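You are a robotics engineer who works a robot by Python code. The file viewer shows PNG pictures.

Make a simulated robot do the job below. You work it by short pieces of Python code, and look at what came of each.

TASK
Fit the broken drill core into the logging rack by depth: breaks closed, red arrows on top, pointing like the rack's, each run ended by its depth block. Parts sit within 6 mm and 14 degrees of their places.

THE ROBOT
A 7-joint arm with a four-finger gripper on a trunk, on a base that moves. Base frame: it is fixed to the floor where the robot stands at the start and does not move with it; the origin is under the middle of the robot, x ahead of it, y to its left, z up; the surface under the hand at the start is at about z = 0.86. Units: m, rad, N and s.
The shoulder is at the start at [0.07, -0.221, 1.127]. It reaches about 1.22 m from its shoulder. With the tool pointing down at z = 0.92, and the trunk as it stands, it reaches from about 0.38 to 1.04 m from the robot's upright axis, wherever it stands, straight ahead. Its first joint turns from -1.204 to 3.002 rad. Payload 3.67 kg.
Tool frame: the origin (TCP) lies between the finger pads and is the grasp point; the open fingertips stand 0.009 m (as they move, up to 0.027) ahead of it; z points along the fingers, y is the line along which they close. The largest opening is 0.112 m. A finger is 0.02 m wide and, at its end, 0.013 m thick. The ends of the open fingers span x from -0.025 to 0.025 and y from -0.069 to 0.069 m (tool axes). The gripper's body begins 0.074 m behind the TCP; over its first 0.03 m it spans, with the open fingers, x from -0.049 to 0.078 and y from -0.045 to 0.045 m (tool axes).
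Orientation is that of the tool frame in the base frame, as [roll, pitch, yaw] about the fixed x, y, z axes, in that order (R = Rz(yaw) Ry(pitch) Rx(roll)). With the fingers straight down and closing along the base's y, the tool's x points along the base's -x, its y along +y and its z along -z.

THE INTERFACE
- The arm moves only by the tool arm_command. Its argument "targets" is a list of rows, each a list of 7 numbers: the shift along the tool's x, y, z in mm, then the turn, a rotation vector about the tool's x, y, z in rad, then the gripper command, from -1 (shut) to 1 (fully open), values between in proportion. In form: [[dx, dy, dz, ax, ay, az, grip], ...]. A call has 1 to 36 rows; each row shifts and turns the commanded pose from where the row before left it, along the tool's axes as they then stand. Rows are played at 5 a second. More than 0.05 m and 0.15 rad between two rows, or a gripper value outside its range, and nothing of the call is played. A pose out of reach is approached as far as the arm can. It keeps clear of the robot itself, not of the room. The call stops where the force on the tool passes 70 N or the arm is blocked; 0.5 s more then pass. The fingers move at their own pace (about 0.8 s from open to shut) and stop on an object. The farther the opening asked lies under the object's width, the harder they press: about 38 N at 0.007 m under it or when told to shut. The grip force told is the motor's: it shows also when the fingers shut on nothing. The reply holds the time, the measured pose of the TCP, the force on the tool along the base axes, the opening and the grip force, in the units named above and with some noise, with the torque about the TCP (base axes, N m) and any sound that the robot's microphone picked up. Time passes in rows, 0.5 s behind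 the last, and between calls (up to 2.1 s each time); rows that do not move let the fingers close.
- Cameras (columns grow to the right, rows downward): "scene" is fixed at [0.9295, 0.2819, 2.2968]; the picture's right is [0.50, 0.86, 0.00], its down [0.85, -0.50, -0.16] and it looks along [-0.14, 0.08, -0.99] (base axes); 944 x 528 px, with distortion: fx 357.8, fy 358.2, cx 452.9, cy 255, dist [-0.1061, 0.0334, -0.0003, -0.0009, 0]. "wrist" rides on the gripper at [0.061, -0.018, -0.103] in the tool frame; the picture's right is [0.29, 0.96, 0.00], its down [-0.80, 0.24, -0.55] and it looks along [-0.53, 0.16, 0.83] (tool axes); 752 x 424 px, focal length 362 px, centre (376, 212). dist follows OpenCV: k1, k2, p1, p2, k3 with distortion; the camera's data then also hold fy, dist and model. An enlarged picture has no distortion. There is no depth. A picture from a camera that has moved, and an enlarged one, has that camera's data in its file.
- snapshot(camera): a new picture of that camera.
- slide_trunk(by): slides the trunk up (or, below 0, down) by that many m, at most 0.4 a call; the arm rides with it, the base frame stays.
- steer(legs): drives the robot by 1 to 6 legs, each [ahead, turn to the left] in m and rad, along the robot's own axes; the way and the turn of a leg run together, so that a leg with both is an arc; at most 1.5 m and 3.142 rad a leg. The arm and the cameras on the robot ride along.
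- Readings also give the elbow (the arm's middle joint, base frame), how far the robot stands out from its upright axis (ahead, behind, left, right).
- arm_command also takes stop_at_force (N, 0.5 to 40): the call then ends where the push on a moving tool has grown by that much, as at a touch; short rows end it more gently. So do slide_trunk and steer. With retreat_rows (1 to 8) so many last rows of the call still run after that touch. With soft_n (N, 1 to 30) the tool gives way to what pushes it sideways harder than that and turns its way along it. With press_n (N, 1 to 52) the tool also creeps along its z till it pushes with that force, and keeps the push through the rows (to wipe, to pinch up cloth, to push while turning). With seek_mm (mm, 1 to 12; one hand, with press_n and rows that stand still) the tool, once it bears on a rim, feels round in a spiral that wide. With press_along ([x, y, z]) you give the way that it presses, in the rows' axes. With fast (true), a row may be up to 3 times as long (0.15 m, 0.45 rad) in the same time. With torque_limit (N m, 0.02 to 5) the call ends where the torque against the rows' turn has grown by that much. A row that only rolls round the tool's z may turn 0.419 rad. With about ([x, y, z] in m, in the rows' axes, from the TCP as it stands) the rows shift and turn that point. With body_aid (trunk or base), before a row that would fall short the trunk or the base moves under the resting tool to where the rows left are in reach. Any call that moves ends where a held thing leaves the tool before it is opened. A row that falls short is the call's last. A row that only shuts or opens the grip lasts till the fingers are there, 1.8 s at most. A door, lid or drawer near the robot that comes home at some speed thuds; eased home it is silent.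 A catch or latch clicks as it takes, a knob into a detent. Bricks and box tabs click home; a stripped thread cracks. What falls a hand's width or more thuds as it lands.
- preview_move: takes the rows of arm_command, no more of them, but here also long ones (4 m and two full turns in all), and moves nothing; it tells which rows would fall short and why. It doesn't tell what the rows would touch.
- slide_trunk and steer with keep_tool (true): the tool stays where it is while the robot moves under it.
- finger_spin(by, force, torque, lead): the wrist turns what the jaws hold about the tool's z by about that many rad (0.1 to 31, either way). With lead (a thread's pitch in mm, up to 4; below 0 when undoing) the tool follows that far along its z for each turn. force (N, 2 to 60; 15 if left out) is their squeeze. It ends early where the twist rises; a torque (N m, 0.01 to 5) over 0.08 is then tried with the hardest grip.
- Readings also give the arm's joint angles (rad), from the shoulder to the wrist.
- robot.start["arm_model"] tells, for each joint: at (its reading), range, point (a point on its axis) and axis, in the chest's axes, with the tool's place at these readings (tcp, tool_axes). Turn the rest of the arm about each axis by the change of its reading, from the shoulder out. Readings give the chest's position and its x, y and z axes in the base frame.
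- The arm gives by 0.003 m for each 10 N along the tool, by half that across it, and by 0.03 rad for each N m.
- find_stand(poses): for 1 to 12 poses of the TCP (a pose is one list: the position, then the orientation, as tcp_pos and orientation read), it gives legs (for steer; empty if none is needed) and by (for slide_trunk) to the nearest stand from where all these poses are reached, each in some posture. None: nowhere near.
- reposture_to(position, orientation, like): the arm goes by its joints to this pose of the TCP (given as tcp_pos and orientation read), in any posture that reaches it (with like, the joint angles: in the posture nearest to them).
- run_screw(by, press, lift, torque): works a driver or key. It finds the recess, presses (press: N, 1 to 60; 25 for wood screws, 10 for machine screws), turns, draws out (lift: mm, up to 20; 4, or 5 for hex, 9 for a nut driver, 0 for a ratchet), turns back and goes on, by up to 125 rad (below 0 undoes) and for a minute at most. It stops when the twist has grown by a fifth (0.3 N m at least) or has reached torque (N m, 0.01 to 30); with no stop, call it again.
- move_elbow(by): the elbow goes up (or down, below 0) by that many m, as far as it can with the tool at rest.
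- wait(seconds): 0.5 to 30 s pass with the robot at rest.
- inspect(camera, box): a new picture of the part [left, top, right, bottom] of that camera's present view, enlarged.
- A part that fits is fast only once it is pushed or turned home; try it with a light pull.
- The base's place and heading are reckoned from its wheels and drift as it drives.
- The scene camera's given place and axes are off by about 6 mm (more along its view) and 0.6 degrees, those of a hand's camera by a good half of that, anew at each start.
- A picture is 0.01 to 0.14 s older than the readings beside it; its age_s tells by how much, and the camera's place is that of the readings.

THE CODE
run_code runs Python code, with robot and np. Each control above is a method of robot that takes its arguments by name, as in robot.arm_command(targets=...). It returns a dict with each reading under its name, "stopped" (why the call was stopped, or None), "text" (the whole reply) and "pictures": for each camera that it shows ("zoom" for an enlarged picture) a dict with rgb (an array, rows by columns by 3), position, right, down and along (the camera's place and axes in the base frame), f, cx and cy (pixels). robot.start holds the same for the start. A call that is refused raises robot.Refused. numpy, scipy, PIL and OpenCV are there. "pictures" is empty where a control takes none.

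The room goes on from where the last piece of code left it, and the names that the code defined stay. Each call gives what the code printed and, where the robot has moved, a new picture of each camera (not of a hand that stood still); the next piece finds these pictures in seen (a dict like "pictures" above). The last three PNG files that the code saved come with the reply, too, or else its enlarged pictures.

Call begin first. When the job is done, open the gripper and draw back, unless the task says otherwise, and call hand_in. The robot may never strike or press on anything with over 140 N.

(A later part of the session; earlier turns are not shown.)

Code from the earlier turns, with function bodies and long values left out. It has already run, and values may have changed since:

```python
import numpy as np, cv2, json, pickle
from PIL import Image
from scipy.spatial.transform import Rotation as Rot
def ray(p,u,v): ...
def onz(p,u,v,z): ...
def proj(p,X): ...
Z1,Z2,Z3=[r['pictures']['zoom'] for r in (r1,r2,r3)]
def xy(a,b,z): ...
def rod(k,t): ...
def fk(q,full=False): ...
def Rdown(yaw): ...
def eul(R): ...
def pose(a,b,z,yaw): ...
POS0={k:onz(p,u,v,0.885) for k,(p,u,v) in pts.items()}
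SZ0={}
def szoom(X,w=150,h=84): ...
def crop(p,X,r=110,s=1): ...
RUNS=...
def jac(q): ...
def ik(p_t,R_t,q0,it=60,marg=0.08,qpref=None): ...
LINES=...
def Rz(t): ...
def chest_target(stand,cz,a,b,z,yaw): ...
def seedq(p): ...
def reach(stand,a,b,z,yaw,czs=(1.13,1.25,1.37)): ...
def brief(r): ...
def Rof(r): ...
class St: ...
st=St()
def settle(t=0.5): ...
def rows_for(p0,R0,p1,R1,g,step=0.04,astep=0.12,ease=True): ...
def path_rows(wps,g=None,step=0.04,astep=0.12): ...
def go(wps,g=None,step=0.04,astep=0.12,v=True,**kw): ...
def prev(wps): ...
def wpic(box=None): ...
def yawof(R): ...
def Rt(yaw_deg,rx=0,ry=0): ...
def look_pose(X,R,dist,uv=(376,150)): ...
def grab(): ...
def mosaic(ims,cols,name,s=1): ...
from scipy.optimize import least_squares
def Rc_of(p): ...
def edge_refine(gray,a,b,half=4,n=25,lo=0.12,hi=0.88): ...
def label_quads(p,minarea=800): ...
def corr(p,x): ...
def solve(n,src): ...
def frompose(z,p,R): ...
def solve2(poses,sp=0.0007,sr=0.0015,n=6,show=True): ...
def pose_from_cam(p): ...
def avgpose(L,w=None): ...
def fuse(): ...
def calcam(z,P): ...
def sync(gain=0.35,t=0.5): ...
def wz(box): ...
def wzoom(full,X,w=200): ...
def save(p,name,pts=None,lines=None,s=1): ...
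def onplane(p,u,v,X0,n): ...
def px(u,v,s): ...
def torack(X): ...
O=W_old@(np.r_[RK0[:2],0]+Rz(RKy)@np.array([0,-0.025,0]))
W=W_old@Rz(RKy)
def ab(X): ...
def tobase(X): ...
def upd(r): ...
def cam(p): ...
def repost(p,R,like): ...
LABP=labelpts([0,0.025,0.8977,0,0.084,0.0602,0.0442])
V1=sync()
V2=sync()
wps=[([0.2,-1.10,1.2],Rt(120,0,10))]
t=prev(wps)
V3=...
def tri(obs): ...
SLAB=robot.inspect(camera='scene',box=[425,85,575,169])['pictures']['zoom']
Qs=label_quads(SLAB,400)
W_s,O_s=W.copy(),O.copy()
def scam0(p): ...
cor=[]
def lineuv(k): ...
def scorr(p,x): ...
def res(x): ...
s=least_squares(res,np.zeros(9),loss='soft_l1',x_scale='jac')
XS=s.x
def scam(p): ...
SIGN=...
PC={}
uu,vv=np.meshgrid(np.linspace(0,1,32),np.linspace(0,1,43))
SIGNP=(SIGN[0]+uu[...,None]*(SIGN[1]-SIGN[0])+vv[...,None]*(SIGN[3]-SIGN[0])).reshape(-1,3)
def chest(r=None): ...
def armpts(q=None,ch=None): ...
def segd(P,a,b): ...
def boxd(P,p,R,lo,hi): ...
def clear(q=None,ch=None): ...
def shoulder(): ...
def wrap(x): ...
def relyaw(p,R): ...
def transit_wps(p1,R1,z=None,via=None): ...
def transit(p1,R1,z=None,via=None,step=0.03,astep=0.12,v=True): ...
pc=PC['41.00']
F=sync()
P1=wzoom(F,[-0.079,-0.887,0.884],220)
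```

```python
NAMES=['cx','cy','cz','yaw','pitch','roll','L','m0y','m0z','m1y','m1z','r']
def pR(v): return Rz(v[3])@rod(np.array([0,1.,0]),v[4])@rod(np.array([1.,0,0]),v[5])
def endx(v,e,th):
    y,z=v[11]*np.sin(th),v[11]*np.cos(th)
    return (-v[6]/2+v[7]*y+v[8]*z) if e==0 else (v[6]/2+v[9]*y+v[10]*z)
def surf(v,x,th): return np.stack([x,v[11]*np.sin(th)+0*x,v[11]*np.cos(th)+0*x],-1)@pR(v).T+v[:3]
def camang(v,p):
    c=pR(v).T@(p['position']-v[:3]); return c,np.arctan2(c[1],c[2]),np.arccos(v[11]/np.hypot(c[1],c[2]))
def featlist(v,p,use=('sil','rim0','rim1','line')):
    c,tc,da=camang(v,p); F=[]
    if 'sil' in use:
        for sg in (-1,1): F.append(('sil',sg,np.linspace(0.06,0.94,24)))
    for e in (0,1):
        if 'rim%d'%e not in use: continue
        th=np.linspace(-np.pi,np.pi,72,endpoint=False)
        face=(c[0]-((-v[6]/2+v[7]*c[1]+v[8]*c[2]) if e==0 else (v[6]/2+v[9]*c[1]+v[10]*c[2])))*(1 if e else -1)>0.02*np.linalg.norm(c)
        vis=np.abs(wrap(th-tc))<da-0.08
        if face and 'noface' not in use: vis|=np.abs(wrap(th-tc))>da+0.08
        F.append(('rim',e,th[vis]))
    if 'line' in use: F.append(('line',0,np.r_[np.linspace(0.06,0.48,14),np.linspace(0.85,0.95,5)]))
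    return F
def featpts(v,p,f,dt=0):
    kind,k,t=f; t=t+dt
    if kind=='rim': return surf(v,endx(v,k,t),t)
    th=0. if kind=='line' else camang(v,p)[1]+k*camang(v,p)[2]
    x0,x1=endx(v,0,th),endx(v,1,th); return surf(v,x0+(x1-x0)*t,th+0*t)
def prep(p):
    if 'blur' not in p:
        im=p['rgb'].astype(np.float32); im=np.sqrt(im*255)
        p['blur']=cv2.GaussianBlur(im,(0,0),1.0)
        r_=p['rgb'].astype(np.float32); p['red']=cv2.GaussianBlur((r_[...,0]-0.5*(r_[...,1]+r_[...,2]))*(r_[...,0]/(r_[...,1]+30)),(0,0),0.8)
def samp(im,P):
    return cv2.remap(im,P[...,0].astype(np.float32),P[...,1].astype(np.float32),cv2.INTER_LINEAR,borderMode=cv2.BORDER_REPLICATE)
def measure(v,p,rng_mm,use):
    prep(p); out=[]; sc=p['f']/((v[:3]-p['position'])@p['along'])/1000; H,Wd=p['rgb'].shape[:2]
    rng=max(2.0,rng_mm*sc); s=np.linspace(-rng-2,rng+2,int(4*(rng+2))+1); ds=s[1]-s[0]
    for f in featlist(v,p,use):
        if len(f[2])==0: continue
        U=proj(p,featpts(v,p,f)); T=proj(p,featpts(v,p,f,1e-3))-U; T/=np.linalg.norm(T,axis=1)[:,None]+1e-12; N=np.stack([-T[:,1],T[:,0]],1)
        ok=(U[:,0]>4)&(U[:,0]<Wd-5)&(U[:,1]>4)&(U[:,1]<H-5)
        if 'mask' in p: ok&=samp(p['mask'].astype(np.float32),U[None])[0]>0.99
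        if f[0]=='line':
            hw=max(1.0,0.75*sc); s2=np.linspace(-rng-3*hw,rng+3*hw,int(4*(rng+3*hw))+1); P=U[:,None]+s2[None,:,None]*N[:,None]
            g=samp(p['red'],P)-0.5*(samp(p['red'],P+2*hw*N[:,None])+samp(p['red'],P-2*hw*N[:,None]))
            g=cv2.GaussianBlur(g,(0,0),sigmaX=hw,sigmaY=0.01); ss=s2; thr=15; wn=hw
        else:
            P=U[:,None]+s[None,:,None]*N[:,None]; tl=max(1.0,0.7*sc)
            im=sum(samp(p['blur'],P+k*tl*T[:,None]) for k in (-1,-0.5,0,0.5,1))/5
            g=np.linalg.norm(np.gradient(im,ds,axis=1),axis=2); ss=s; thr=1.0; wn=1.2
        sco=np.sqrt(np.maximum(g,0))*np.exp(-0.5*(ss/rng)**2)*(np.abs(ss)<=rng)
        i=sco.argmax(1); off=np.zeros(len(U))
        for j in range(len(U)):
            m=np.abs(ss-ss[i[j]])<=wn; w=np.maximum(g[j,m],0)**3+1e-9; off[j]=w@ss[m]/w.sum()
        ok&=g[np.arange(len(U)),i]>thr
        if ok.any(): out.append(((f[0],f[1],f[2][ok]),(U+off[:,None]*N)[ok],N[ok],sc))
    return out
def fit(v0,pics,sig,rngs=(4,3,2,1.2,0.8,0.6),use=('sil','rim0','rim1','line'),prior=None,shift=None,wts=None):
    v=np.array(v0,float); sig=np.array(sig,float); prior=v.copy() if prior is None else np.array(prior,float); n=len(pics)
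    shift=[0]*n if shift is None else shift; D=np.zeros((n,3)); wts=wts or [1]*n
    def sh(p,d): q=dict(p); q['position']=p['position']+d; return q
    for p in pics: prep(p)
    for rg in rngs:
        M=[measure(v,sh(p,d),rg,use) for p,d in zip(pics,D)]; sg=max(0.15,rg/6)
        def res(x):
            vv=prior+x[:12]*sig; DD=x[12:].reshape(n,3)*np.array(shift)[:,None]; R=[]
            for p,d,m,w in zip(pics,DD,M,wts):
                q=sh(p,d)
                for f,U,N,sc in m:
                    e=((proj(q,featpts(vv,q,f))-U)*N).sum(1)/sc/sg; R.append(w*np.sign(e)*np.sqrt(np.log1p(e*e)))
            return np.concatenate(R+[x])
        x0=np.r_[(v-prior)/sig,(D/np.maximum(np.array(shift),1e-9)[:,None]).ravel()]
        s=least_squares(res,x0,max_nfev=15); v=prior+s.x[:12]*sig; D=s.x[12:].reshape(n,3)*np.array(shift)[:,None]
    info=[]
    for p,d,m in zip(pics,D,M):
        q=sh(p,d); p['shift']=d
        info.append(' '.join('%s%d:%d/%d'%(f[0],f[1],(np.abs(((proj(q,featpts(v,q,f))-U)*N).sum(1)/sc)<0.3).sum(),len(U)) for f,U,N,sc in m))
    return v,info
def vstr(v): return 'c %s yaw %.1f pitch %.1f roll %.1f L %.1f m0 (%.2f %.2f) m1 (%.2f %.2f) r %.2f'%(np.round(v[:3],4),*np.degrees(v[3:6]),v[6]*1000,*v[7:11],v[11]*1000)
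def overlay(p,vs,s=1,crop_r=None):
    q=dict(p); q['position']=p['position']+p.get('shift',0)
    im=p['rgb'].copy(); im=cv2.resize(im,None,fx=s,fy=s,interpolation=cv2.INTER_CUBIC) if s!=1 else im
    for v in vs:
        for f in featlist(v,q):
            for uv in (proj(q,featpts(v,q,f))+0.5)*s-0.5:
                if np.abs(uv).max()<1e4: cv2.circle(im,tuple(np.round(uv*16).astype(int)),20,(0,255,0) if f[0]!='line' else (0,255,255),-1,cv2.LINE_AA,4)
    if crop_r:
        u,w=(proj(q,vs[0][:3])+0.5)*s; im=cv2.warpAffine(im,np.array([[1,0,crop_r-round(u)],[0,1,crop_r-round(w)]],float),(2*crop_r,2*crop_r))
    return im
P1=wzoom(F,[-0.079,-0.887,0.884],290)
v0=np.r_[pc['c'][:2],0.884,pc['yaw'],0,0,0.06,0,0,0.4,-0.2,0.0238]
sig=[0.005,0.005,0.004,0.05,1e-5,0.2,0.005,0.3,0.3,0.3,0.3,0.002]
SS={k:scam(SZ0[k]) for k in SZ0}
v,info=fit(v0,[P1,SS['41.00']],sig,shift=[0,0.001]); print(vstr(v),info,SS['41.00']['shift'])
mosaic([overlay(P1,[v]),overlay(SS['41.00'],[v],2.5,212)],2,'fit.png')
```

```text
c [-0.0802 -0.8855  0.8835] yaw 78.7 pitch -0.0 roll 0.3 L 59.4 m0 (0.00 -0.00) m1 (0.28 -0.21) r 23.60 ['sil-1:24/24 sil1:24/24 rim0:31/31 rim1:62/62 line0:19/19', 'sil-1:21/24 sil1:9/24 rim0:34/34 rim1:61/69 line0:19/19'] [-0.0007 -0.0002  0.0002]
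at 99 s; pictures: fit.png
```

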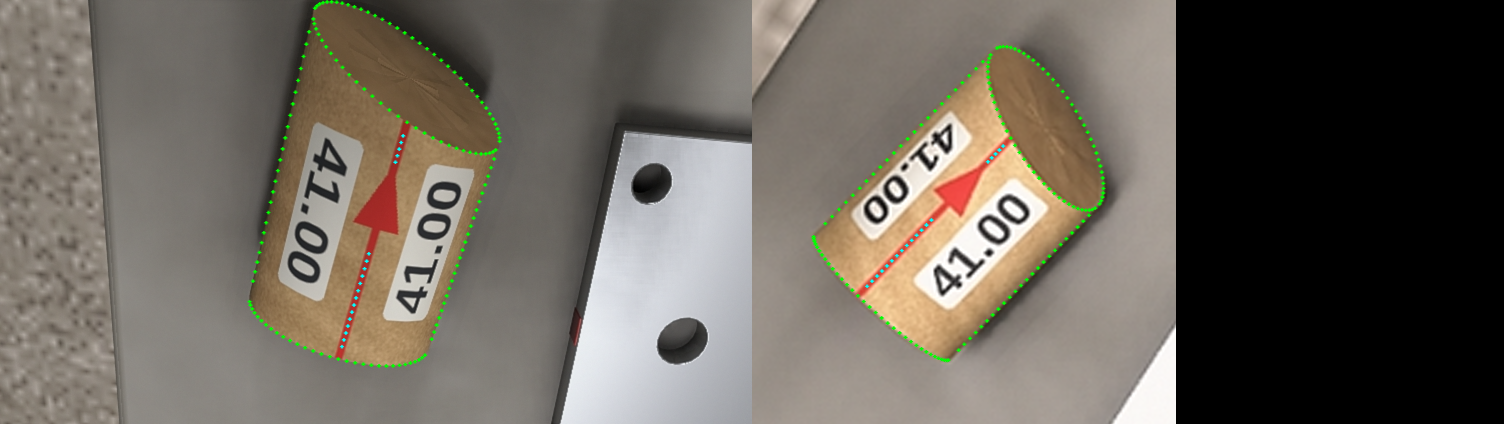

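```python
R_CORE=0.0237; ZC=0.8833
PV={'41.00':v}
def edge_score(v,p,use):
    prep(p); tot=0;n=0
    for f in featlist(v,p,use):
        U=proj(p,featpts(v,p,f)); T=proj(p,featpts(v,p,f,1e-3))-U; l=np.linalg.norm(T,axis=1); T/=l[:,None]+1e-12; N=np.stack([-T[:,1],T[:,0]],1)
        g=np.linalg.norm(samp(p['blur'],(U+1.2*N)[None])[0]-samp(p['blur'],(U-1.2*N)[None])[0],axis=1)
        tot+=(np.sqrt(g)*l).sum(); n+=l.sum()
    return tot/n
def init_ends(k,p):
    pc=PC[k]; best=[]
    base=np.r_[pc['c'][:2],ZC,pc['yaw'],0,0,pc['L'],0,0,0,0,R_CORE]; u=np.array([np.cos(pc['yaw']),np.sin(pc['yaw']),0])
    def mk(m):
        v=base.copy(); v[7:11]=m; x0=-pc['L']/2-m[1]*R_CORE; x1=pc['L']/2-m[3]*R_CORE
        v[6]=x1-x0; v[:3]+=u*(x0+x1)/2; return v
    m=np.zeros(4)
    for e in (0,1):
        sc=[]
        for my in np.arange(-0.7,0.71,0.05):
            for mz in np.arange(-0.45,0.46,0.05):
                mm=m.copy(); mm[2*e:2*e+2]=my,mz; sc.append((edge_score(mk(mm),p,('rim%d'%e,)),my,mz))
        m[2*e:2*e+2]=max(sc)[1:]
    return mk(m)
sigS=[0.003,0.003,1e-5,0.03,1e-5,0.1,0.004,0.15,0.15,0.15,0.15,1e-6]
ims=[]
for run in RUNS:
    for k in run[:6]:
        v,info=fit(init_ends(k,SS[k]),[SS[k]],sigS,rngs=(2,1.5,1,0.8))
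        if k!='41.00': PV[k]=v
        print(k,vstr(v)); ims.append(overlay(SS[k],[v],1.5,125))
mosaic(ims,6,'fit.png')
```

```text
41.00 c [-0.0806 -0.8903  0.8833] yaw 78.7 pitch 0.0 roll 0.4 L 48.9 m0 (0.00 -0.01) m1 (0.32 0.24) r 23.70
41.06 c [ 0.341  -0.9176  0.8833] yaw 85.8 pitch -0.0 roll 0.3 L 59.3 m0 (0.28 -0.23) m1 (0.12 -0.17) r 23.70
41.12 c [ 0.2549 -0.0147  0.8833] yaw 141.6 pitch 0.0 roll -0.1 L 80.0 m0 (0.12 -0.17) m1 (-0.43 -0.19) r 23.70
41.20 c [ 0.268  -0.5587  0.8833] yaw -4.0 pitch -0.0 roll 0.6 L 65.3 m0 (-0.42 -0.19) m1 (0.41 0.00) r 23.70
41.27 c [ 0.3198 -1.1606  0.8833] yaw 17.0 pitch -0.0 roll -0.1 L 79.3 m0 (0.43 -0.20) m1 (-0.26 0.00) r 23.70
41.35 c [ 0.087  -1.1462  0.8833] yaw -62.0 pitch 0.0 roll 0.1 L 69.4 m0 (-0.26 -0.00) m1 (0.01 0.00) r 23.70
41.42 c [ 0.214  -0.1351  0.8833] yaw 10.9 pitch -0.0 roll 0.1 L 79.8 m0 (-0.00 0.02) m1 (0.12 -0.17) r 23.70
41.50 c [ 0.2392 -0.2422  0.8833] yaw 7.5 pitch 0.0 roll 0.6 L 68.6 m0 (0.12 -0.17) m1 (0.26 -0.04) r 23.70
41.57 c [-0.0635  0.1692  0.8833] yaw -41.7 pitch -0.0 roll 0.6 L 49.9 m0 (0.28 -0.10) m1 (-0.52 0.40) r 23.70
41.63 c [0.2684 0.1603 0.8833] yaw 106.3 pitch -0.0 roll 0.0 L 79.3 m0 (-0.42 -0.01) m1 (-0.26 -0.05) r 23.70
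41.71 c [ 0.1891 -1.1708  0.8833] yaw 71.1 pitch -0.0 roll 0.1 L 64.0 m0 (-0.26 -0.09) m1 (0.40 -0.01) r 23.70
41.78 c [0.1665 0.1234 0.8833] yaw 73.9 pitch -0.0 roll 0.4 L 59.9 m0 (0.44 -0.24) m1 (-0.01 -0.01) r 23.70
41.84 c [ 0.2917 -1.2564  0.8833] yaw -7.3 pitch -0.0 roll 0.1 L 79.7 m0 (0.00 -0.00) m1 (-0.41 -0.08) r 23.70
41.92 c [0.0696 0.1845 0.8833] yaw 115.7 pitch -0.0 roll 0.2 L 67.3 m0 (-0.42 -0.07) m1 (-0.20 -0.01) r 23.70
41.99 c [ 0.1409 -0.6024  0.8833] yaw 1.2 pitch -0.0 roll 0.4 L 55.8 m0 (-0.35 -0.24) m1 (0.28 -0.10) r 23.70
42.05 c [ 0.3336 -0.1548  0.8833] yaw 84.8 pitch -0.0 roll 0.2 L 61.7 m0 (0.18 -0.45) m1 (0.12 -0.01) r 23.70
42.12 c [ 0.3042 -0.3784  0.8833] yaw 106.6 pitch -0.0 roll 0.1 L 72.5 m0 (-0.00 -0.31) m1 (0.44 -0.18) r 23.70
42.20 c [ 0.1852 -0.3674  0.8833] yaw -85.5 pitch -0.0 roll 0.3 L 47.5 m0 (0.44 -0.18) m1 (0.15 0.50) r 23.70
at 99 s; pictures: fit.png
```

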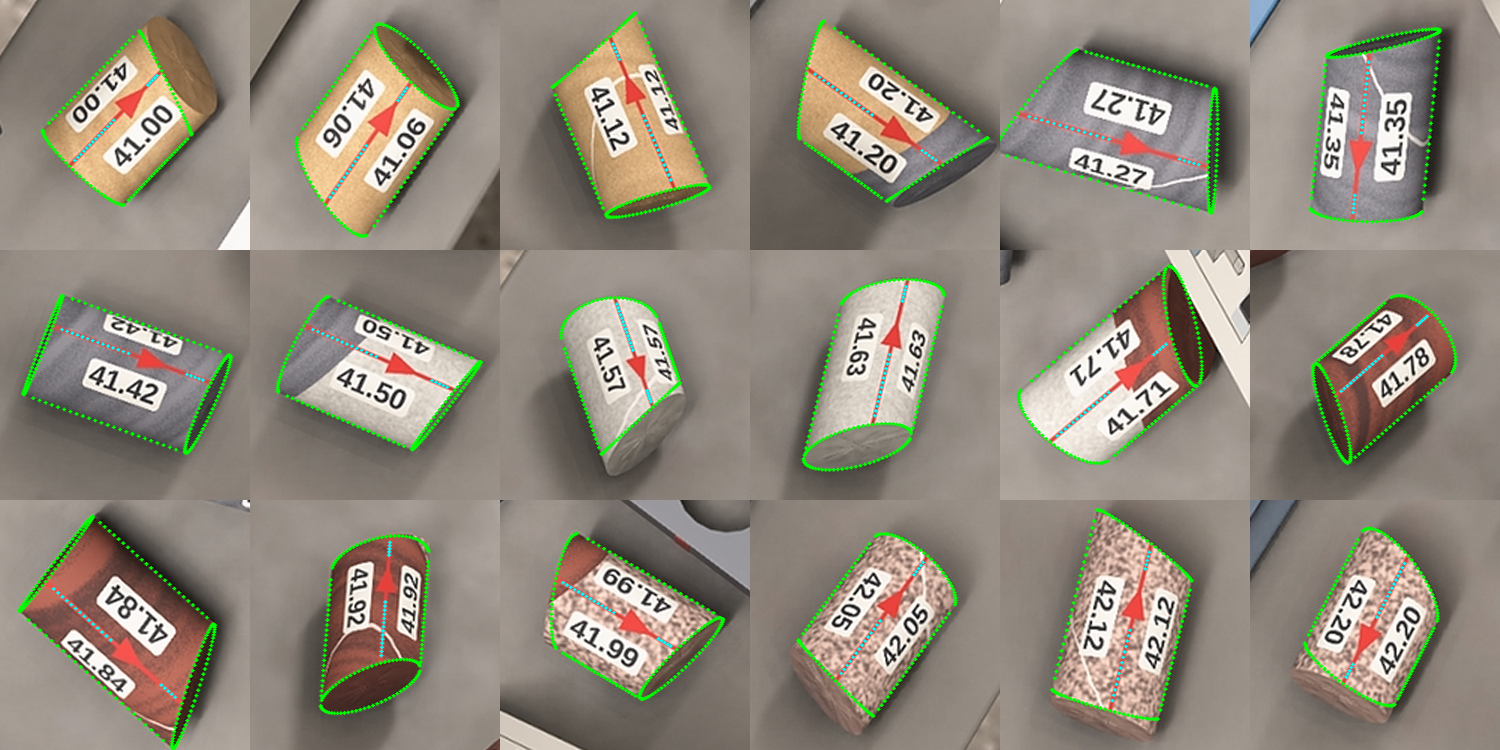

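```python
BRK=[[(0,0),(0.28,-0.22),(0.12,-0.17),(-0.425,-0.19),(0.43,-0.20),(-0.26,0),(0,0)],[(0,0),(0.12,-0.17),(0.28,-0.10),(-0.42,-0.01),(-0.26,-0.09),(0.44,-0.24),(0,0)],[(0,0),(-0.42,-0.075),(-0.26,-0.12),(0.28,-0.10),(0.12,-0.01),(0.44,-0.18),(0,0)]]
LEN={}; IDX={}
ims=[]
for i,run in enumerate(RUNS):
    for j,k in enumerate(run[:6]):
        IDX[k]=(i,j); LEN[k]=round(float(run[j+1].lstrip('B'))-float(k),3); pc=PC[k]; u=np.array([np.cos(pc['yaw']),np.sin(pc['yaw']),0])
        m=np.r_[BRK[i][j],BRK[i][j+1]]
        v0=np.r_[pc['c'][:2],ZC,pc['yaw'],0,0,LEN[k],m,R_CORE]; v0[:3]-=u*(m[1]+m[3])/2*R_CORE
        v,info=fit(v0,[SS[k]],[0.002,0.002,1e-5,0.02,1e-5,0.03,0.0005,0.03,0.03,0.03,0.03,1e-6],rngs=(1.5,1,0.8))
        if k!='41.00': PV[k]=v
        print(k,vstr(v)); ims.append(overlay(SS[k],[v],1.5,125))
mosaic(ims,6,'fit.png')
```

```text
41.00 c [-0.0795 -0.8852  0.8833] yaw 78.6 pitch -0.0 roll 0.3 L 59.3 m0 (0.00 -0.01) m1 (0.28 -0.21) r 23.70
41.06 c [ 0.341  -0.9176  0.8833] yaw 85.8 pitch -0.0 roll 0.3 L 59.4 m0 (0.28 -0.23) m1 (0.12 -0.17) r 23.70
41.12 c [ 0.2549 -0.0147  0.8833] yaw 141.6 pitch 0.0 roll -0.1 L 80.0 m0 (0.12 -0.17) m1 (-0.43 -0.19) r 23.70
41.20 c [ 0.2701 -0.5589  0.8833] yaw -4.0 pitch 0.0 roll 0.6 L 69.5 m0 (-0.42 -0.19) m1 (0.44 -0.19) r 23.70
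41.27 c [ 0.3198 -1.1606  0.8833] yaw 17.0 pitch -0.0 roll -0.1 L 79.4 m0 (0.43 -0.20) m1 (-0.26 0.00) r 23.70
41.35 c [ 0.0871 -1.1462  0.8833] yaw -62.0 pitch 0.0 roll 0.1 L 69.4 m0 (-0.26 -0.00) m1 (0.00 0.00) r 23.70
41.42 c [ 0.214  -0.135   0.8833] yaw 10.9 pitch 0.0 roll 0.1 L 79.8 m0 (-0.00 0.02) m1 (0.12 -0.17) r 23.70
41.50 c [ 0.2398 -0.2421  0.8833] yaw 7.5 pitch 0.0 roll 0.6 L 69.9 m0 (0.12 -0.17) m1 (0.28 -0.09) r 23.70
41.57 c [-0.0601  0.1662  0.8833] yaw -41.7 pitch -0.0 roll 0.5 L 59.2 m0 (0.28 -0.10) m1 (-0.42 -0.00) r 23.70
41.63 c [0.2684 0.1604 0.8833] yaw 106.3 pitch 0.0 roll 0.0 L 79.5 m0 (-0.42 -0.01) m1 (-0.26 -0.06) r 23.70
41.71 c [ 0.19   -1.1683  0.8833] yaw 71.1 pitch -0.0 roll -0.0 L 69.5 m0 (-0.26 -0.09) m1 (0.44 -0.25) r 23.70
41.78 c [0.1665 0.1234 0.8833] yaw 73.9 pitch -0.0 roll 0.4 L 59.9 m0 (0.44 -0.24) m1 (-0.01 -0.01) r 23.70
41.84 c [ 0.2917 -1.2564  0.8833] yaw -7.3 pitch -0.0 roll 0.1 L 79.7 m0 (0.00 -0.00) m1 (-0.41 -0.08) r 23.70
41.92 c [0.069  0.1856 0.8833] yaw 115.7 pitch 0.0 roll 0.1 L 69.8 m0 (-0.42 -0.07) m1 (-0.27 -0.10) r 23.70
41.99 c [ 0.1393 -0.6025  0.8833] yaw 1.2 pitch -0.0 roll 0.3 L 59.0 m0 (-0.27 -0.12) m1 (0.28 -0.10) r 23.70
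42.05 c [ 0.3333 -0.1587  0.8833] yaw 84.8 pitch 0.0 roll 0.2 L 69.6 m0 (0.28 -0.10) m1 (0.12 -0.01) r 23.70
42.12 c [ 0.3053 -0.382   0.8833] yaw 106.6 pitch 0.0 roll 0.2 L 79.9 m0 (0.12 -0.01) m1 (0.44 -0.18) r 23.70
42.20 c [ 0.1858 -0.3734  0.8833] yaw -85.5 pitch -0.0 roll 0.5 L 59.5 m0 (0.44 -0.18) m1 (-0.00 0.01) r 23.70
at 99 s; pictures: fit.png
```

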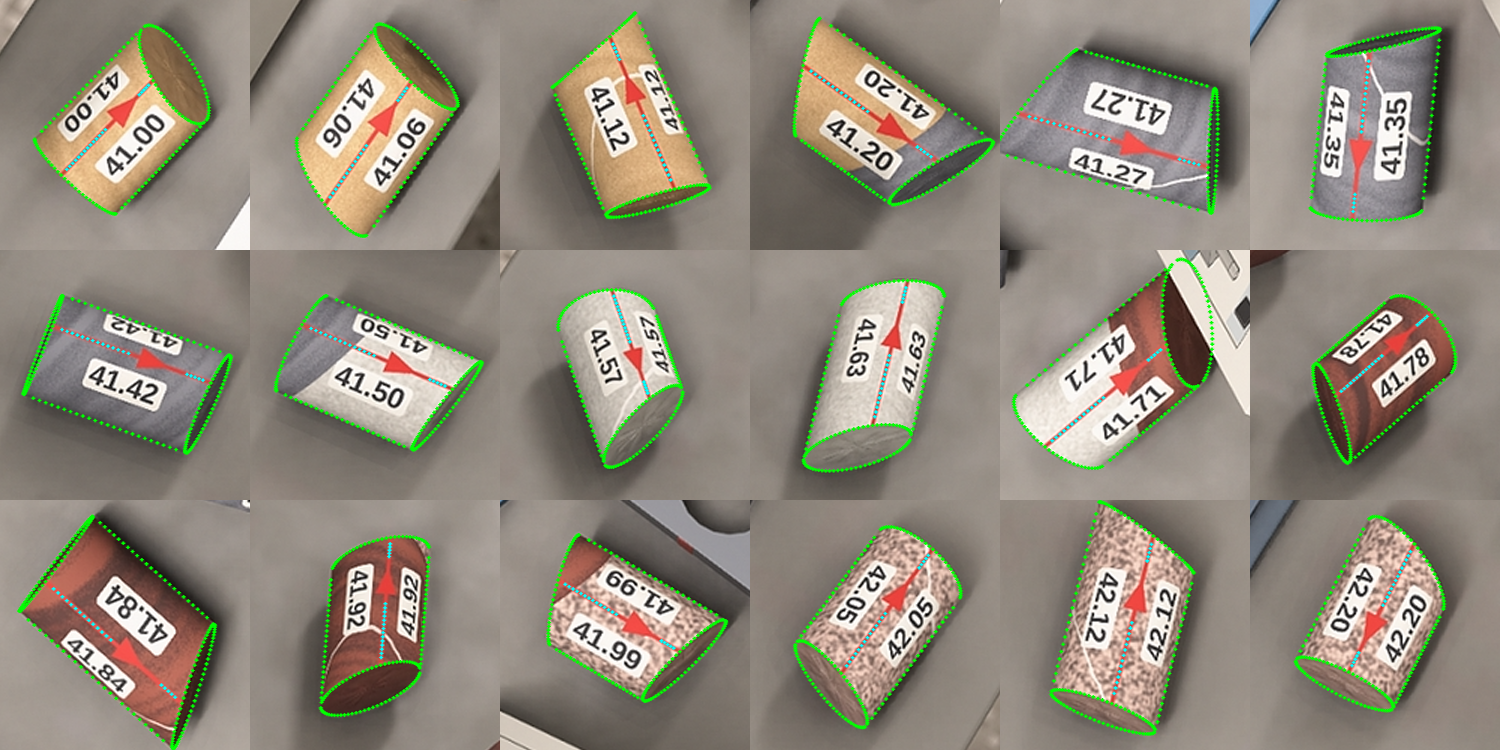

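```python
def gcmd(w): return float(np.clip(w/0.056-1,-1,1))
def grip(w,n=3):
    st.grip=gcmd(w); r=upd(robot.arm_command(targets=[[0,0,0,0,0,0,st.grip]]*n)); return r
FP={}
for w in (0.070,0.046):
    r=grip(w); F=sync(); print(w,st.r['width'],st.r['gripper_force'])
    FP[w]=(wz([200,60,620,330]),st.r['width'],st.est)
    save(FP[w][0],f'f{int(w*1000)}.png',s=1.6)
```

```text
0.07 0.07 0.1
0.046 0.0459 0.1
at 102 s; pictures: scene, wrist, f70.png, f46.png
```

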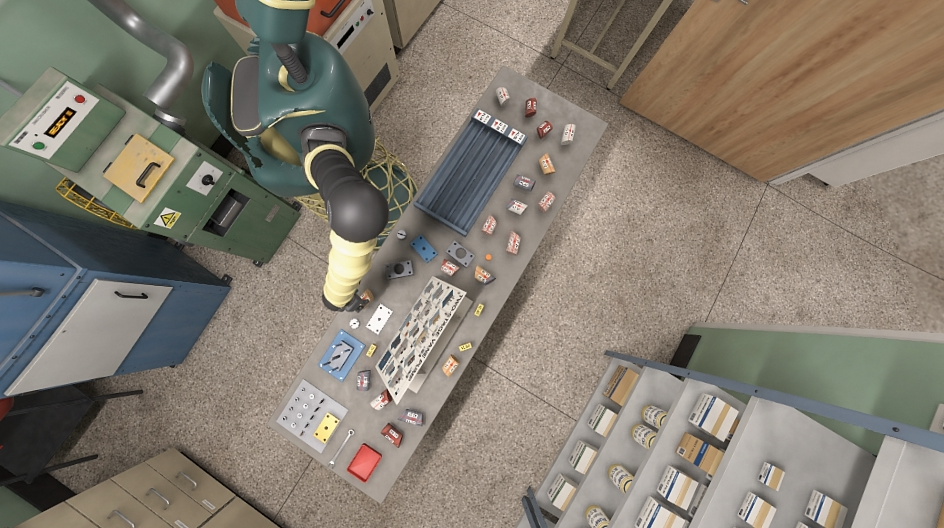

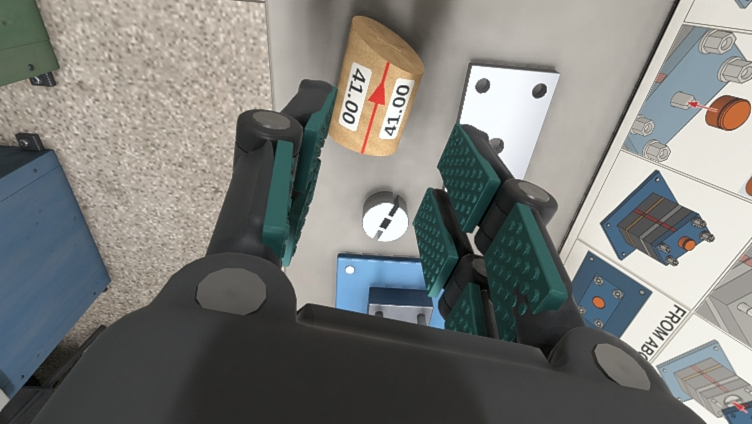

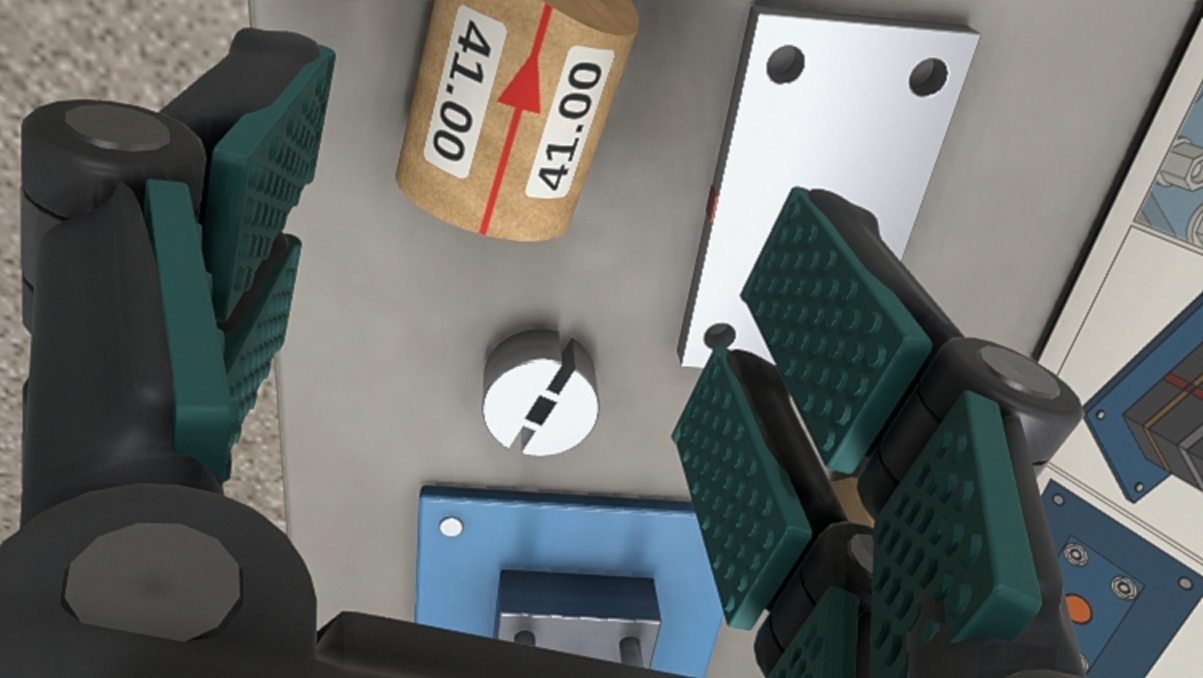

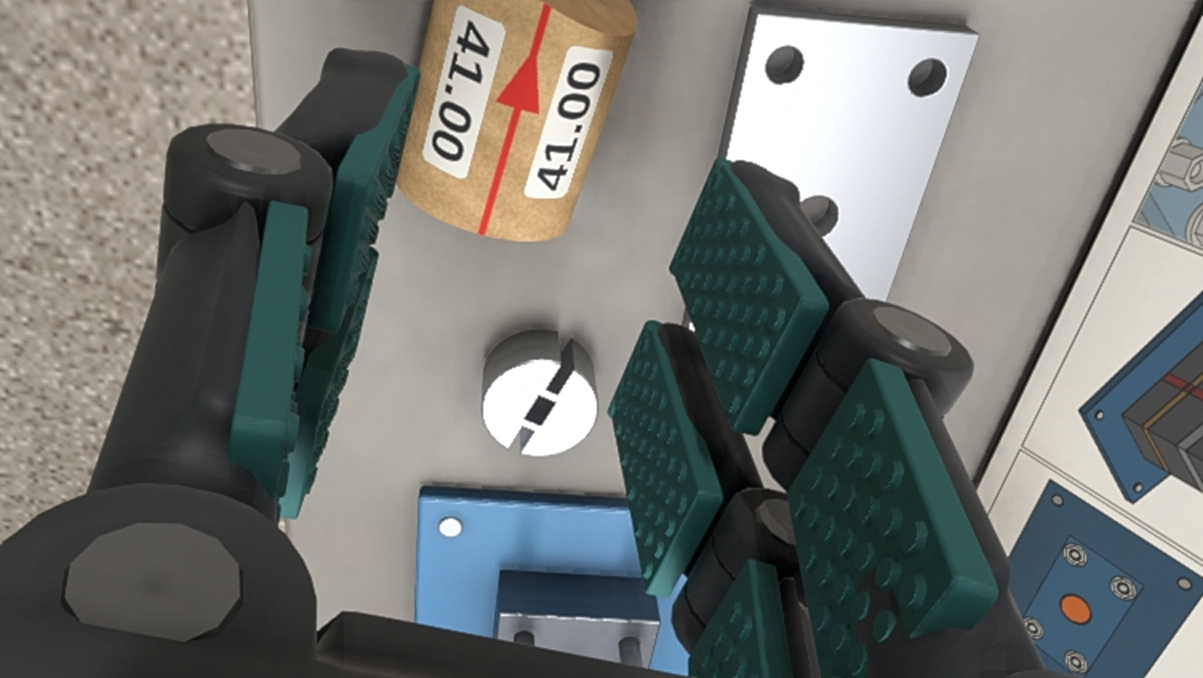

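```python
def toolcam(p):
    P,R=p['tool']; q={k:v for k,v in p.items() if k not in('shift',)}; q['position']=R.T@(p['position']-P)
    for k in ('right','down','along'): q[k]=R.T@p[k]
    return q
print(toolcam(FP[0.046][0])['position'])
for w,L,Lf in [(0.046,[(720,160),(670,268),(647,324),(609,412),(806,303),(733,428),(700,497),(647,590)],[(419,68),(379,250)]),(0.070,[(795,188),(741,296),(715,350),(672,437),(910,347),(830,470),(790,533),(728,622)],[(335,50),(301,240)])]:
    q=toolcam(FP[w][0]); print(w)
    for uv in L: print('  ',onplane(q,*px(*uv,1.6),np.array([0,w/2+0.0005,0]),np.array([0,1,0]))*1000)
    for uv,x in zip(Lf,(0.0245,-0.0055)): print('  left',onplane(q,*px(*uv,1.6),np.array([x,0,0]),np.array([1,0,0]))*1000)
q=toolcam(FP[0.046][0])
for uv in [(972,375),(912,330),(800,190),(165,160),(255,150),(330,52)]: print('knuckle',onplane(q,*px(*uv,1.6),np.array([0.025,0,0]),np.array([1,0,0]))*1000)
```

```text
[ 0.0625 -0.0204 -0.1099]
0.046
   [25.0178 23.5    23.9199]
   [ 5.2675 23.5    25.4329]
   [-5.4581 23.5    24.836 ]
   [-24.6281  23.5     24.7967]
   [ 26.0372  23.5    -23.0676]
   [  7.4301  23.5    -21.6885]
   [ -3.1245  23.5    -22.5778]
   [-21.333   23.5    -21.7073]
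  left [ 24.5    -23.5371  27.0584]
  left [ -5.5    -23.1705  26.2279]
0.07
   [24.8114 35.5    21.6926]
   [ 5.223  35.5    22.1123]
   [-5.5065 35.5    21.9611]
   [-24.939   35.5     22.1483]
   [ 25.3866  35.5    -25.6427]
   [  7.1029  35.5    -25.1303]
   [ -3.6158  35.5    -25.0049]
   [-22.1537  35.5    -23.6939]
  left [ 24.5    -35.4349  23.6586]
  left [ -5.5    -35.2836  22.6511]
knuckle [ 25.      42.4525 -27.6286]
knuckle [ 25.      38.28   -20.0157]
knuckle [25.     35.9777 20.7716]
knuckle [ 25.     -42.9563 -28.0748]
knuckle [ 25.     -36.5098 -20.1375]
knuckle [ 25.     -35.6698  20.285 ]
at 102 s; pictures: none, as the robot has not moved
```

```python
import itertools
def tipz(w): return float(np.interp(w,[0,0.02,0.046,0.07,0.09,0.112],[0.027,0.027,0.0256,0.0226,0.018,0.009]))
BODY_UV=np.array([(45,424),(95,335),(150,280),(190,252),(260,250),(298,280),(310,298),(548,342),(580,322),(630,330),(665,370),(720,424)],float)
def addmask(p,w=None):
    w=st.r['width'] if w is None else w; q=toolcam(p); m=np.ones(p['rgb'].shape[:2],np.uint8)
    for sy in (-1,1):
        for xs in ((0.004,0.026),(-0.026,-0.004)):
            for P in ([(x,sy*y,z) for x in xs for y,z in ((w/2-0.001,tipz(w)+0.001),(w/2+0.015,tipz(w)),(w/2-0.001,tipz(w)-0.052),(w/2+0.024,tipz(w)-0.052))],
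                      [(x,sy*y,z) for x in xs for y,z in ((w/2-0.001,tipz(w)-0.048),(w/2+0.024,tipz(w)-0.048),(0.016,-0.075),(0.045,-0.075))]):
                cv2.fillConvexPoly(m,cv2.convexHull(np.round(proj(q,np.array(P))).astype(np.int32)),0)
    k=q['f']/362.4; uv=(BODY_UV-[376,212])*k+[p['cx'],p['cy']]; cv2.fillPoly(m,[np.round(uv).astype(np.int32)],0)
    p['mask']=m; return p
def bestzoom(F,X,dist_w=0.16):
    d=(np.array(X)-F['position'])@F['along']; w=min(752,max(130,362.4*dist_w/d))
    return addmask(wzoom(F,X,w))
SIG_T=np.array([0.003,0.003,0.0004,0.04,1e-5,0.15,1e-6,1e-5,1e-5,1e-5,1e-5,1e-7])
def locate(k,F,v0=None,sig=SIG_T,rngs=(3,2,1.2,0.8,0.6),dw=0.17,quiet=False,use=('sil','rim0','rim1','line')):
    v0=PV[k] if v0 is None else v0; p=bestzoom(F,v0[:3],dw); v,info=fit(v0,[p],sig,rngs=rngs,use=use)
    if not quiet: print(' ',k,'c',v[:3],'yaw %.1f pitch %.1f roll %.1f'%tuple(np.degrees(v[3:6])),info[0])
    return v,p
GZ=0.017
def gx_of(v):
    lo=-v[6]/2+abs(v[7])*v[11]+0.004+0.025
    return max(lo,0.0)
def grasp_pose(v,sgn,gx=None):
    gx=gx_of(v) if gx is None else gx; u=np.array([np.cos(v[3]),np.sin(v[3]),0])
    return v[:3]+u*gx+[0,0,GZ],Rdown(v[3]+(0 if sgn>0 else np.pi))
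def intool(v,P=None):
    p,R=P or st.est; return R.T@(v[:3]-p),R.T@pR(v)
PV['41.00'][[2,11]]=ZC,R_CORE
k='41.00'; grip(0.068); F=sync(); v,p=locate(k,F); PV[k]=v
gp,gR=grasp_pose(v,+1); print(gp,gx_of(v))
go([(gp+[0,0,0.045],gR)],step=0.02); 
go([(gp,gR)],step=0.005,stop_at_force=6)
F=sync(); v,p=locate(k,F,dw=0.14); print('in tool',intool(v)[0]*1000)
Image.fromarray(overlay(p,[v])).save('fit.png')
```

```text
41.00 c [-0.0805 -0.8859  0.8834] yaw 78.7 pitch 0.0 roll 0.3 sil-1:24/24 sil1:24/24 rim0:31/31 rim1:58/60 line0:19/19
[-0.0805 -0.8859  0.9004] 0.0
t=105.0 stopped: None | ab [-0.0808 -0.8849  0.9467] F [0.5 0.2 0.1] w 0.068 gf 0.1 | q [ 2.62   0.642 -1.438  2.426  1.527 -0.44  -0.539] cz 1.262
    err mm [-0.3234  0.988   1.2956] deg [ 0.1055 -0.0562 -0.4669]
t=107.7 stopped: None | ab [-0.0807 -0.8843  0.9013] F [-0.1  1.   0. ] w 0.068 gf 0.1 | q [ 2.599  0.744 -1.374  2.4    1.742 -0.41  -0.731] cz 1.262
    err mm [-0.2072  1.6097  0.8956] deg [-0.0068 -0.0333 -0.4669]
  41.00 c [-0.0797 -0.8864  0.8838] yaw 78.8 pitch 0.0 roll 0.2 sil-1:24/24 sil1:24/24 rim0:16/16 rim1:49/49 line0:19/19
in tool [-1.1025  0.548  16.7769]
at 108 s; pictures: scene, wrist, fit.png
```

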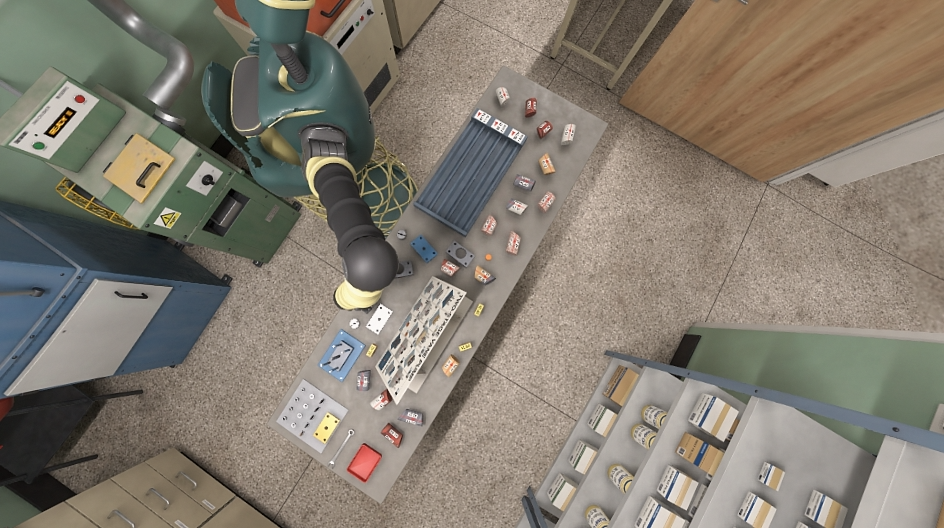

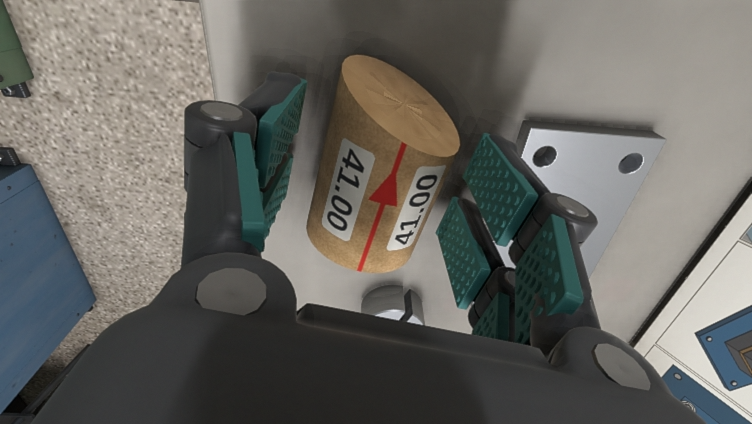

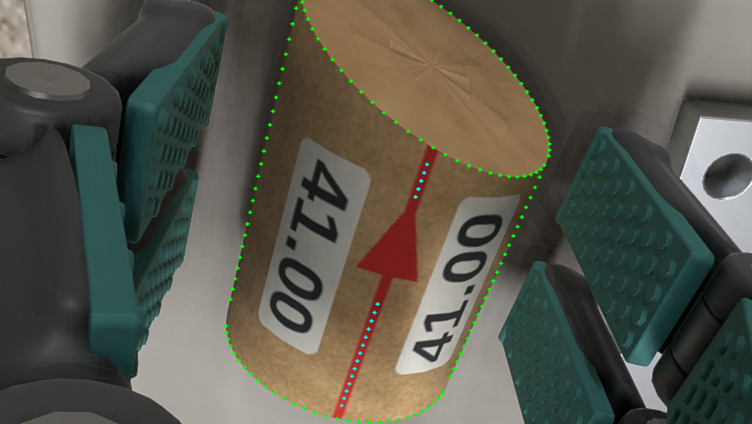

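```python
def nudge(d,**kw):
    p,R=st.cmd; return go([(p+np.array(d,float),R)],**kw)
def from_tool(v,rel,P=None):
    p,R=P or st.est; v=v.copy(); v[:3]=p+R@rel[0]; y,pt,rl=Rot.from_matrix(R@rel[1]).as_euler('ZYX'); v[3:6]=y,pt,rl; return v
SIG_H=np.array([0.002,0.002,0.0015,0.02,0.03,0.1,1e-6,1e-5,1e-5,1e-5,1e-5,1e-7])
def inhand(k,F,rngs=(2,1.2,0.8,0.6),quiet=False):
    v,p=locate(k,F,from_tool(PV[k],st.rel),SIG_H,rngs,dw=0.17,quiet=quiet); st.rel=intool(v)
    Rr=st.rel[1]; e=Rot.from_matrix(np.diag([1,-1,-1])@Rr).as_euler('ZYX',degrees=True)
    print('  in hand mm',st.rel[0]*1000,'yaw,pitch,roll',e); return v,p
d=intool(v)[0]; nudge(st.cmd[1]@np.array([d[0],d[1],0]),v=False)
st.rel=(np.array([0,0,d[2]]),intool(v)[1])
r=grip(0.052,2); r=grip(0.041,3); brief(r)
r=nudge([0,0,0.02],step=0.005); r=nudge([0,0,0.06],step=0.02)
F=sync(); print(st.r['text'].split('\n')[4]); v,p=inhand(k,F)
Image.fromarray(overlay(p,[v])).save('fit.png')
```

```text
t=110.4 stopped: None | ab [-0.0802 -0.8851  0.9007] F [ 0.9 -1.5  2.3] w 0.0475 gf 33.5 | q [ 2.599  0.745 -1.377  2.4    1.751 -0.414 -0.742] cz 1.262
t=111.9 stopped: None | ab [-0.0815 -0.8857  0.9208] F [ 0.1  0.7 -2.6] w 0.0475 gf 33.7 | q [ 2.616  0.7   -1.407  2.416  1.665 -0.415 -0.667] cz 1.262
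    err mm [-1.6047  0.9707  0.313 ] deg [-0.3156 -0.1946 -0.2283]
t=113.3 stopped: None | ab [-0.0796 -0.8848  0.9803] F [ 0.2  0.1 -2.4] w 0.0475 gf 33.8 | q [ 2.604  0.562 -1.48   2.443  1.401 -0.494 -0.424] cz 1.261
    err mm [ 0.3179  1.9624 -0.187 ] deg [-0.2136  0.0186 -0.286 ]
mean force: [-0.21, 0.16, -3.17]
  41.00 c [-0.0795 -0.8854  0.9633] yaw 78.7 pitch 0.1 roll 0.0 sil-1:1/1 sil1:2/2 rim0:19/19 rim1:46/46 line0:19/19
  in hand mm [ 0.6674 -0.0535 16.7809] yaw,pitch,roll [ 0.2334 -0.0141  0.1721]
at 114 s; pictures: scene, wrist, fit.png
```

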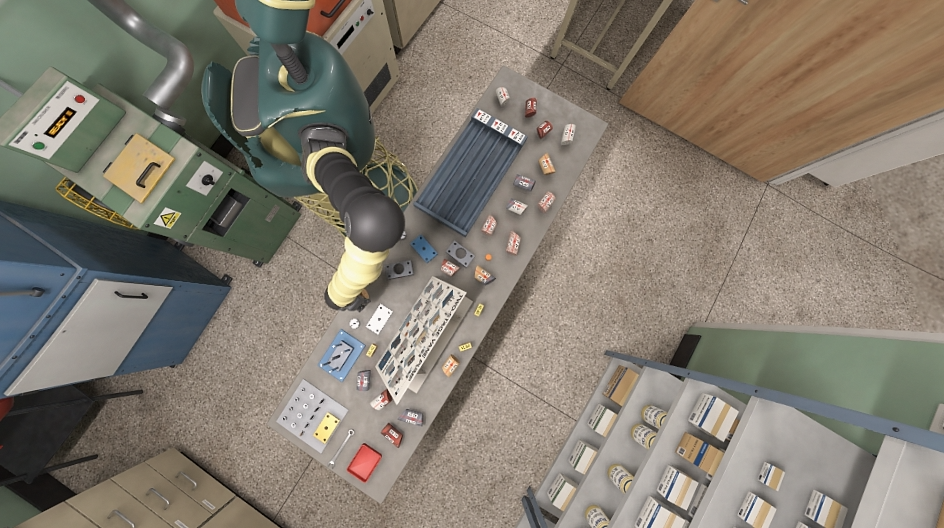

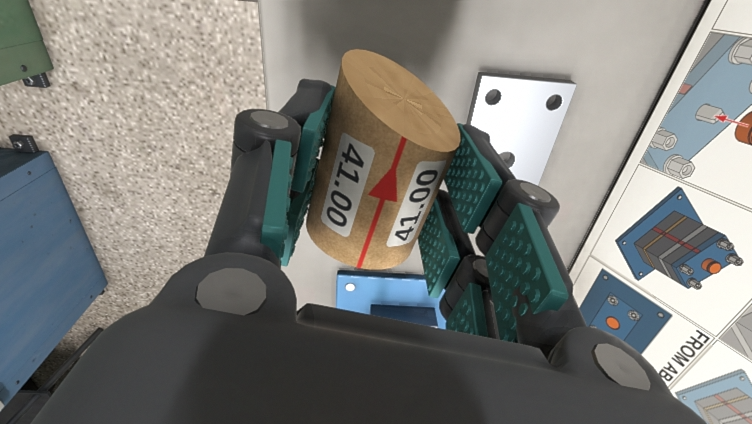

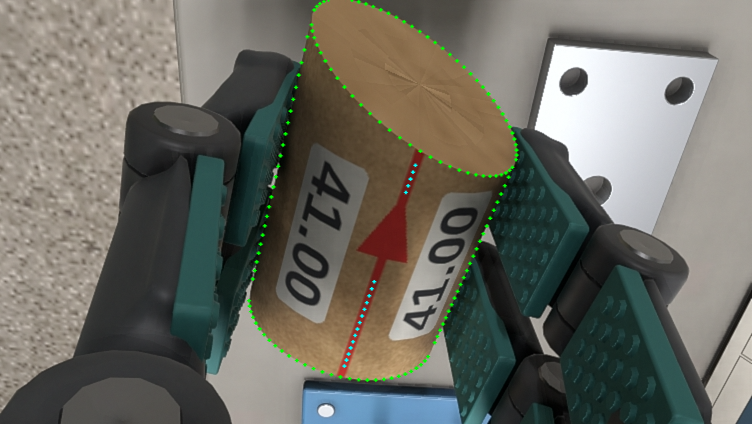

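```python
CH=[0.084,0.0,-0.084]; ZR=0.8938
def target_v(k):
    i,j=IDX[k]; s=sum(LEN[x] for x in RUNS[i][:j])+LEN[k]/2
    v=PV[k].copy(); v[:6]=CH[i],-s,ZR,-np.pi/2,0,0; return v
def tool_for(v,rel=None):
    rel=rel or st.rel; R=pR(v)@rel[1].T; return v[:3]-R@rel[0],R
def mforce(t=1.0):
    r=settle(t); return W.T@np.array(r['mean force'])
tp,tR=tool_for(target_v(k)); print(tp,np.degrees(yawof(tR)))
transit(tp+[0,-0.006,0.05],tR,z=0.99,via=[[0.03,-0.8],[0.08,-0.6]])
F=sync(); print(mforce()); v,p=inhand(k,F)
def racklines(b0=0,b1=-0.445):
    Ls=[]
    for c in CH:
        for sg in (-1,1):
            for d,z in ((0.011,0.870),(0.0213,0.8797),(0.0302,0.8797)): Ls.append([[c+sg*d,b,z] for b in np.linspace(b0,b1,12)])
    return Ls
save(F,'fit.png',lines=racklines(0,-0.1)+[[[-0.125,0,0.8977],[0.125,0,0.8977]]],pts=LABP,s=1.6);
```

```text
[ 0.084  -0.0293  0.9106] -90.23344747208718
t=122.3 stopped: None | ab [ 0.0826 -0.0338  0.9591] F [-0.3  0.  -3.3] w 0.0475 gf 33.6 | q [ 2.328 -0.244  0.103  1.794  0.188 -0.52  -0.819] cz 1.263
    err mm [-1.4252  1.5847 -1.4812] deg [ 0.0441  0.0334 -0.2122]
[-0.0146  0.0767 -2.77  ]
  41.00 c [ 0.0831 -0.0353  0.9435] yaw -90.0 pitch -0.0 roll -0.1 sil-1:1/1 sil1:2/2 rim0:19/19 rim1:47/47 line0:19/19
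  in hand mm [ 0.6929 -0.0098 16.8509] yaw,pitch,roll [ 0.2388 -0.0378  0.1007]
at 124 s; pictures: scene, wrist, fit.png
```

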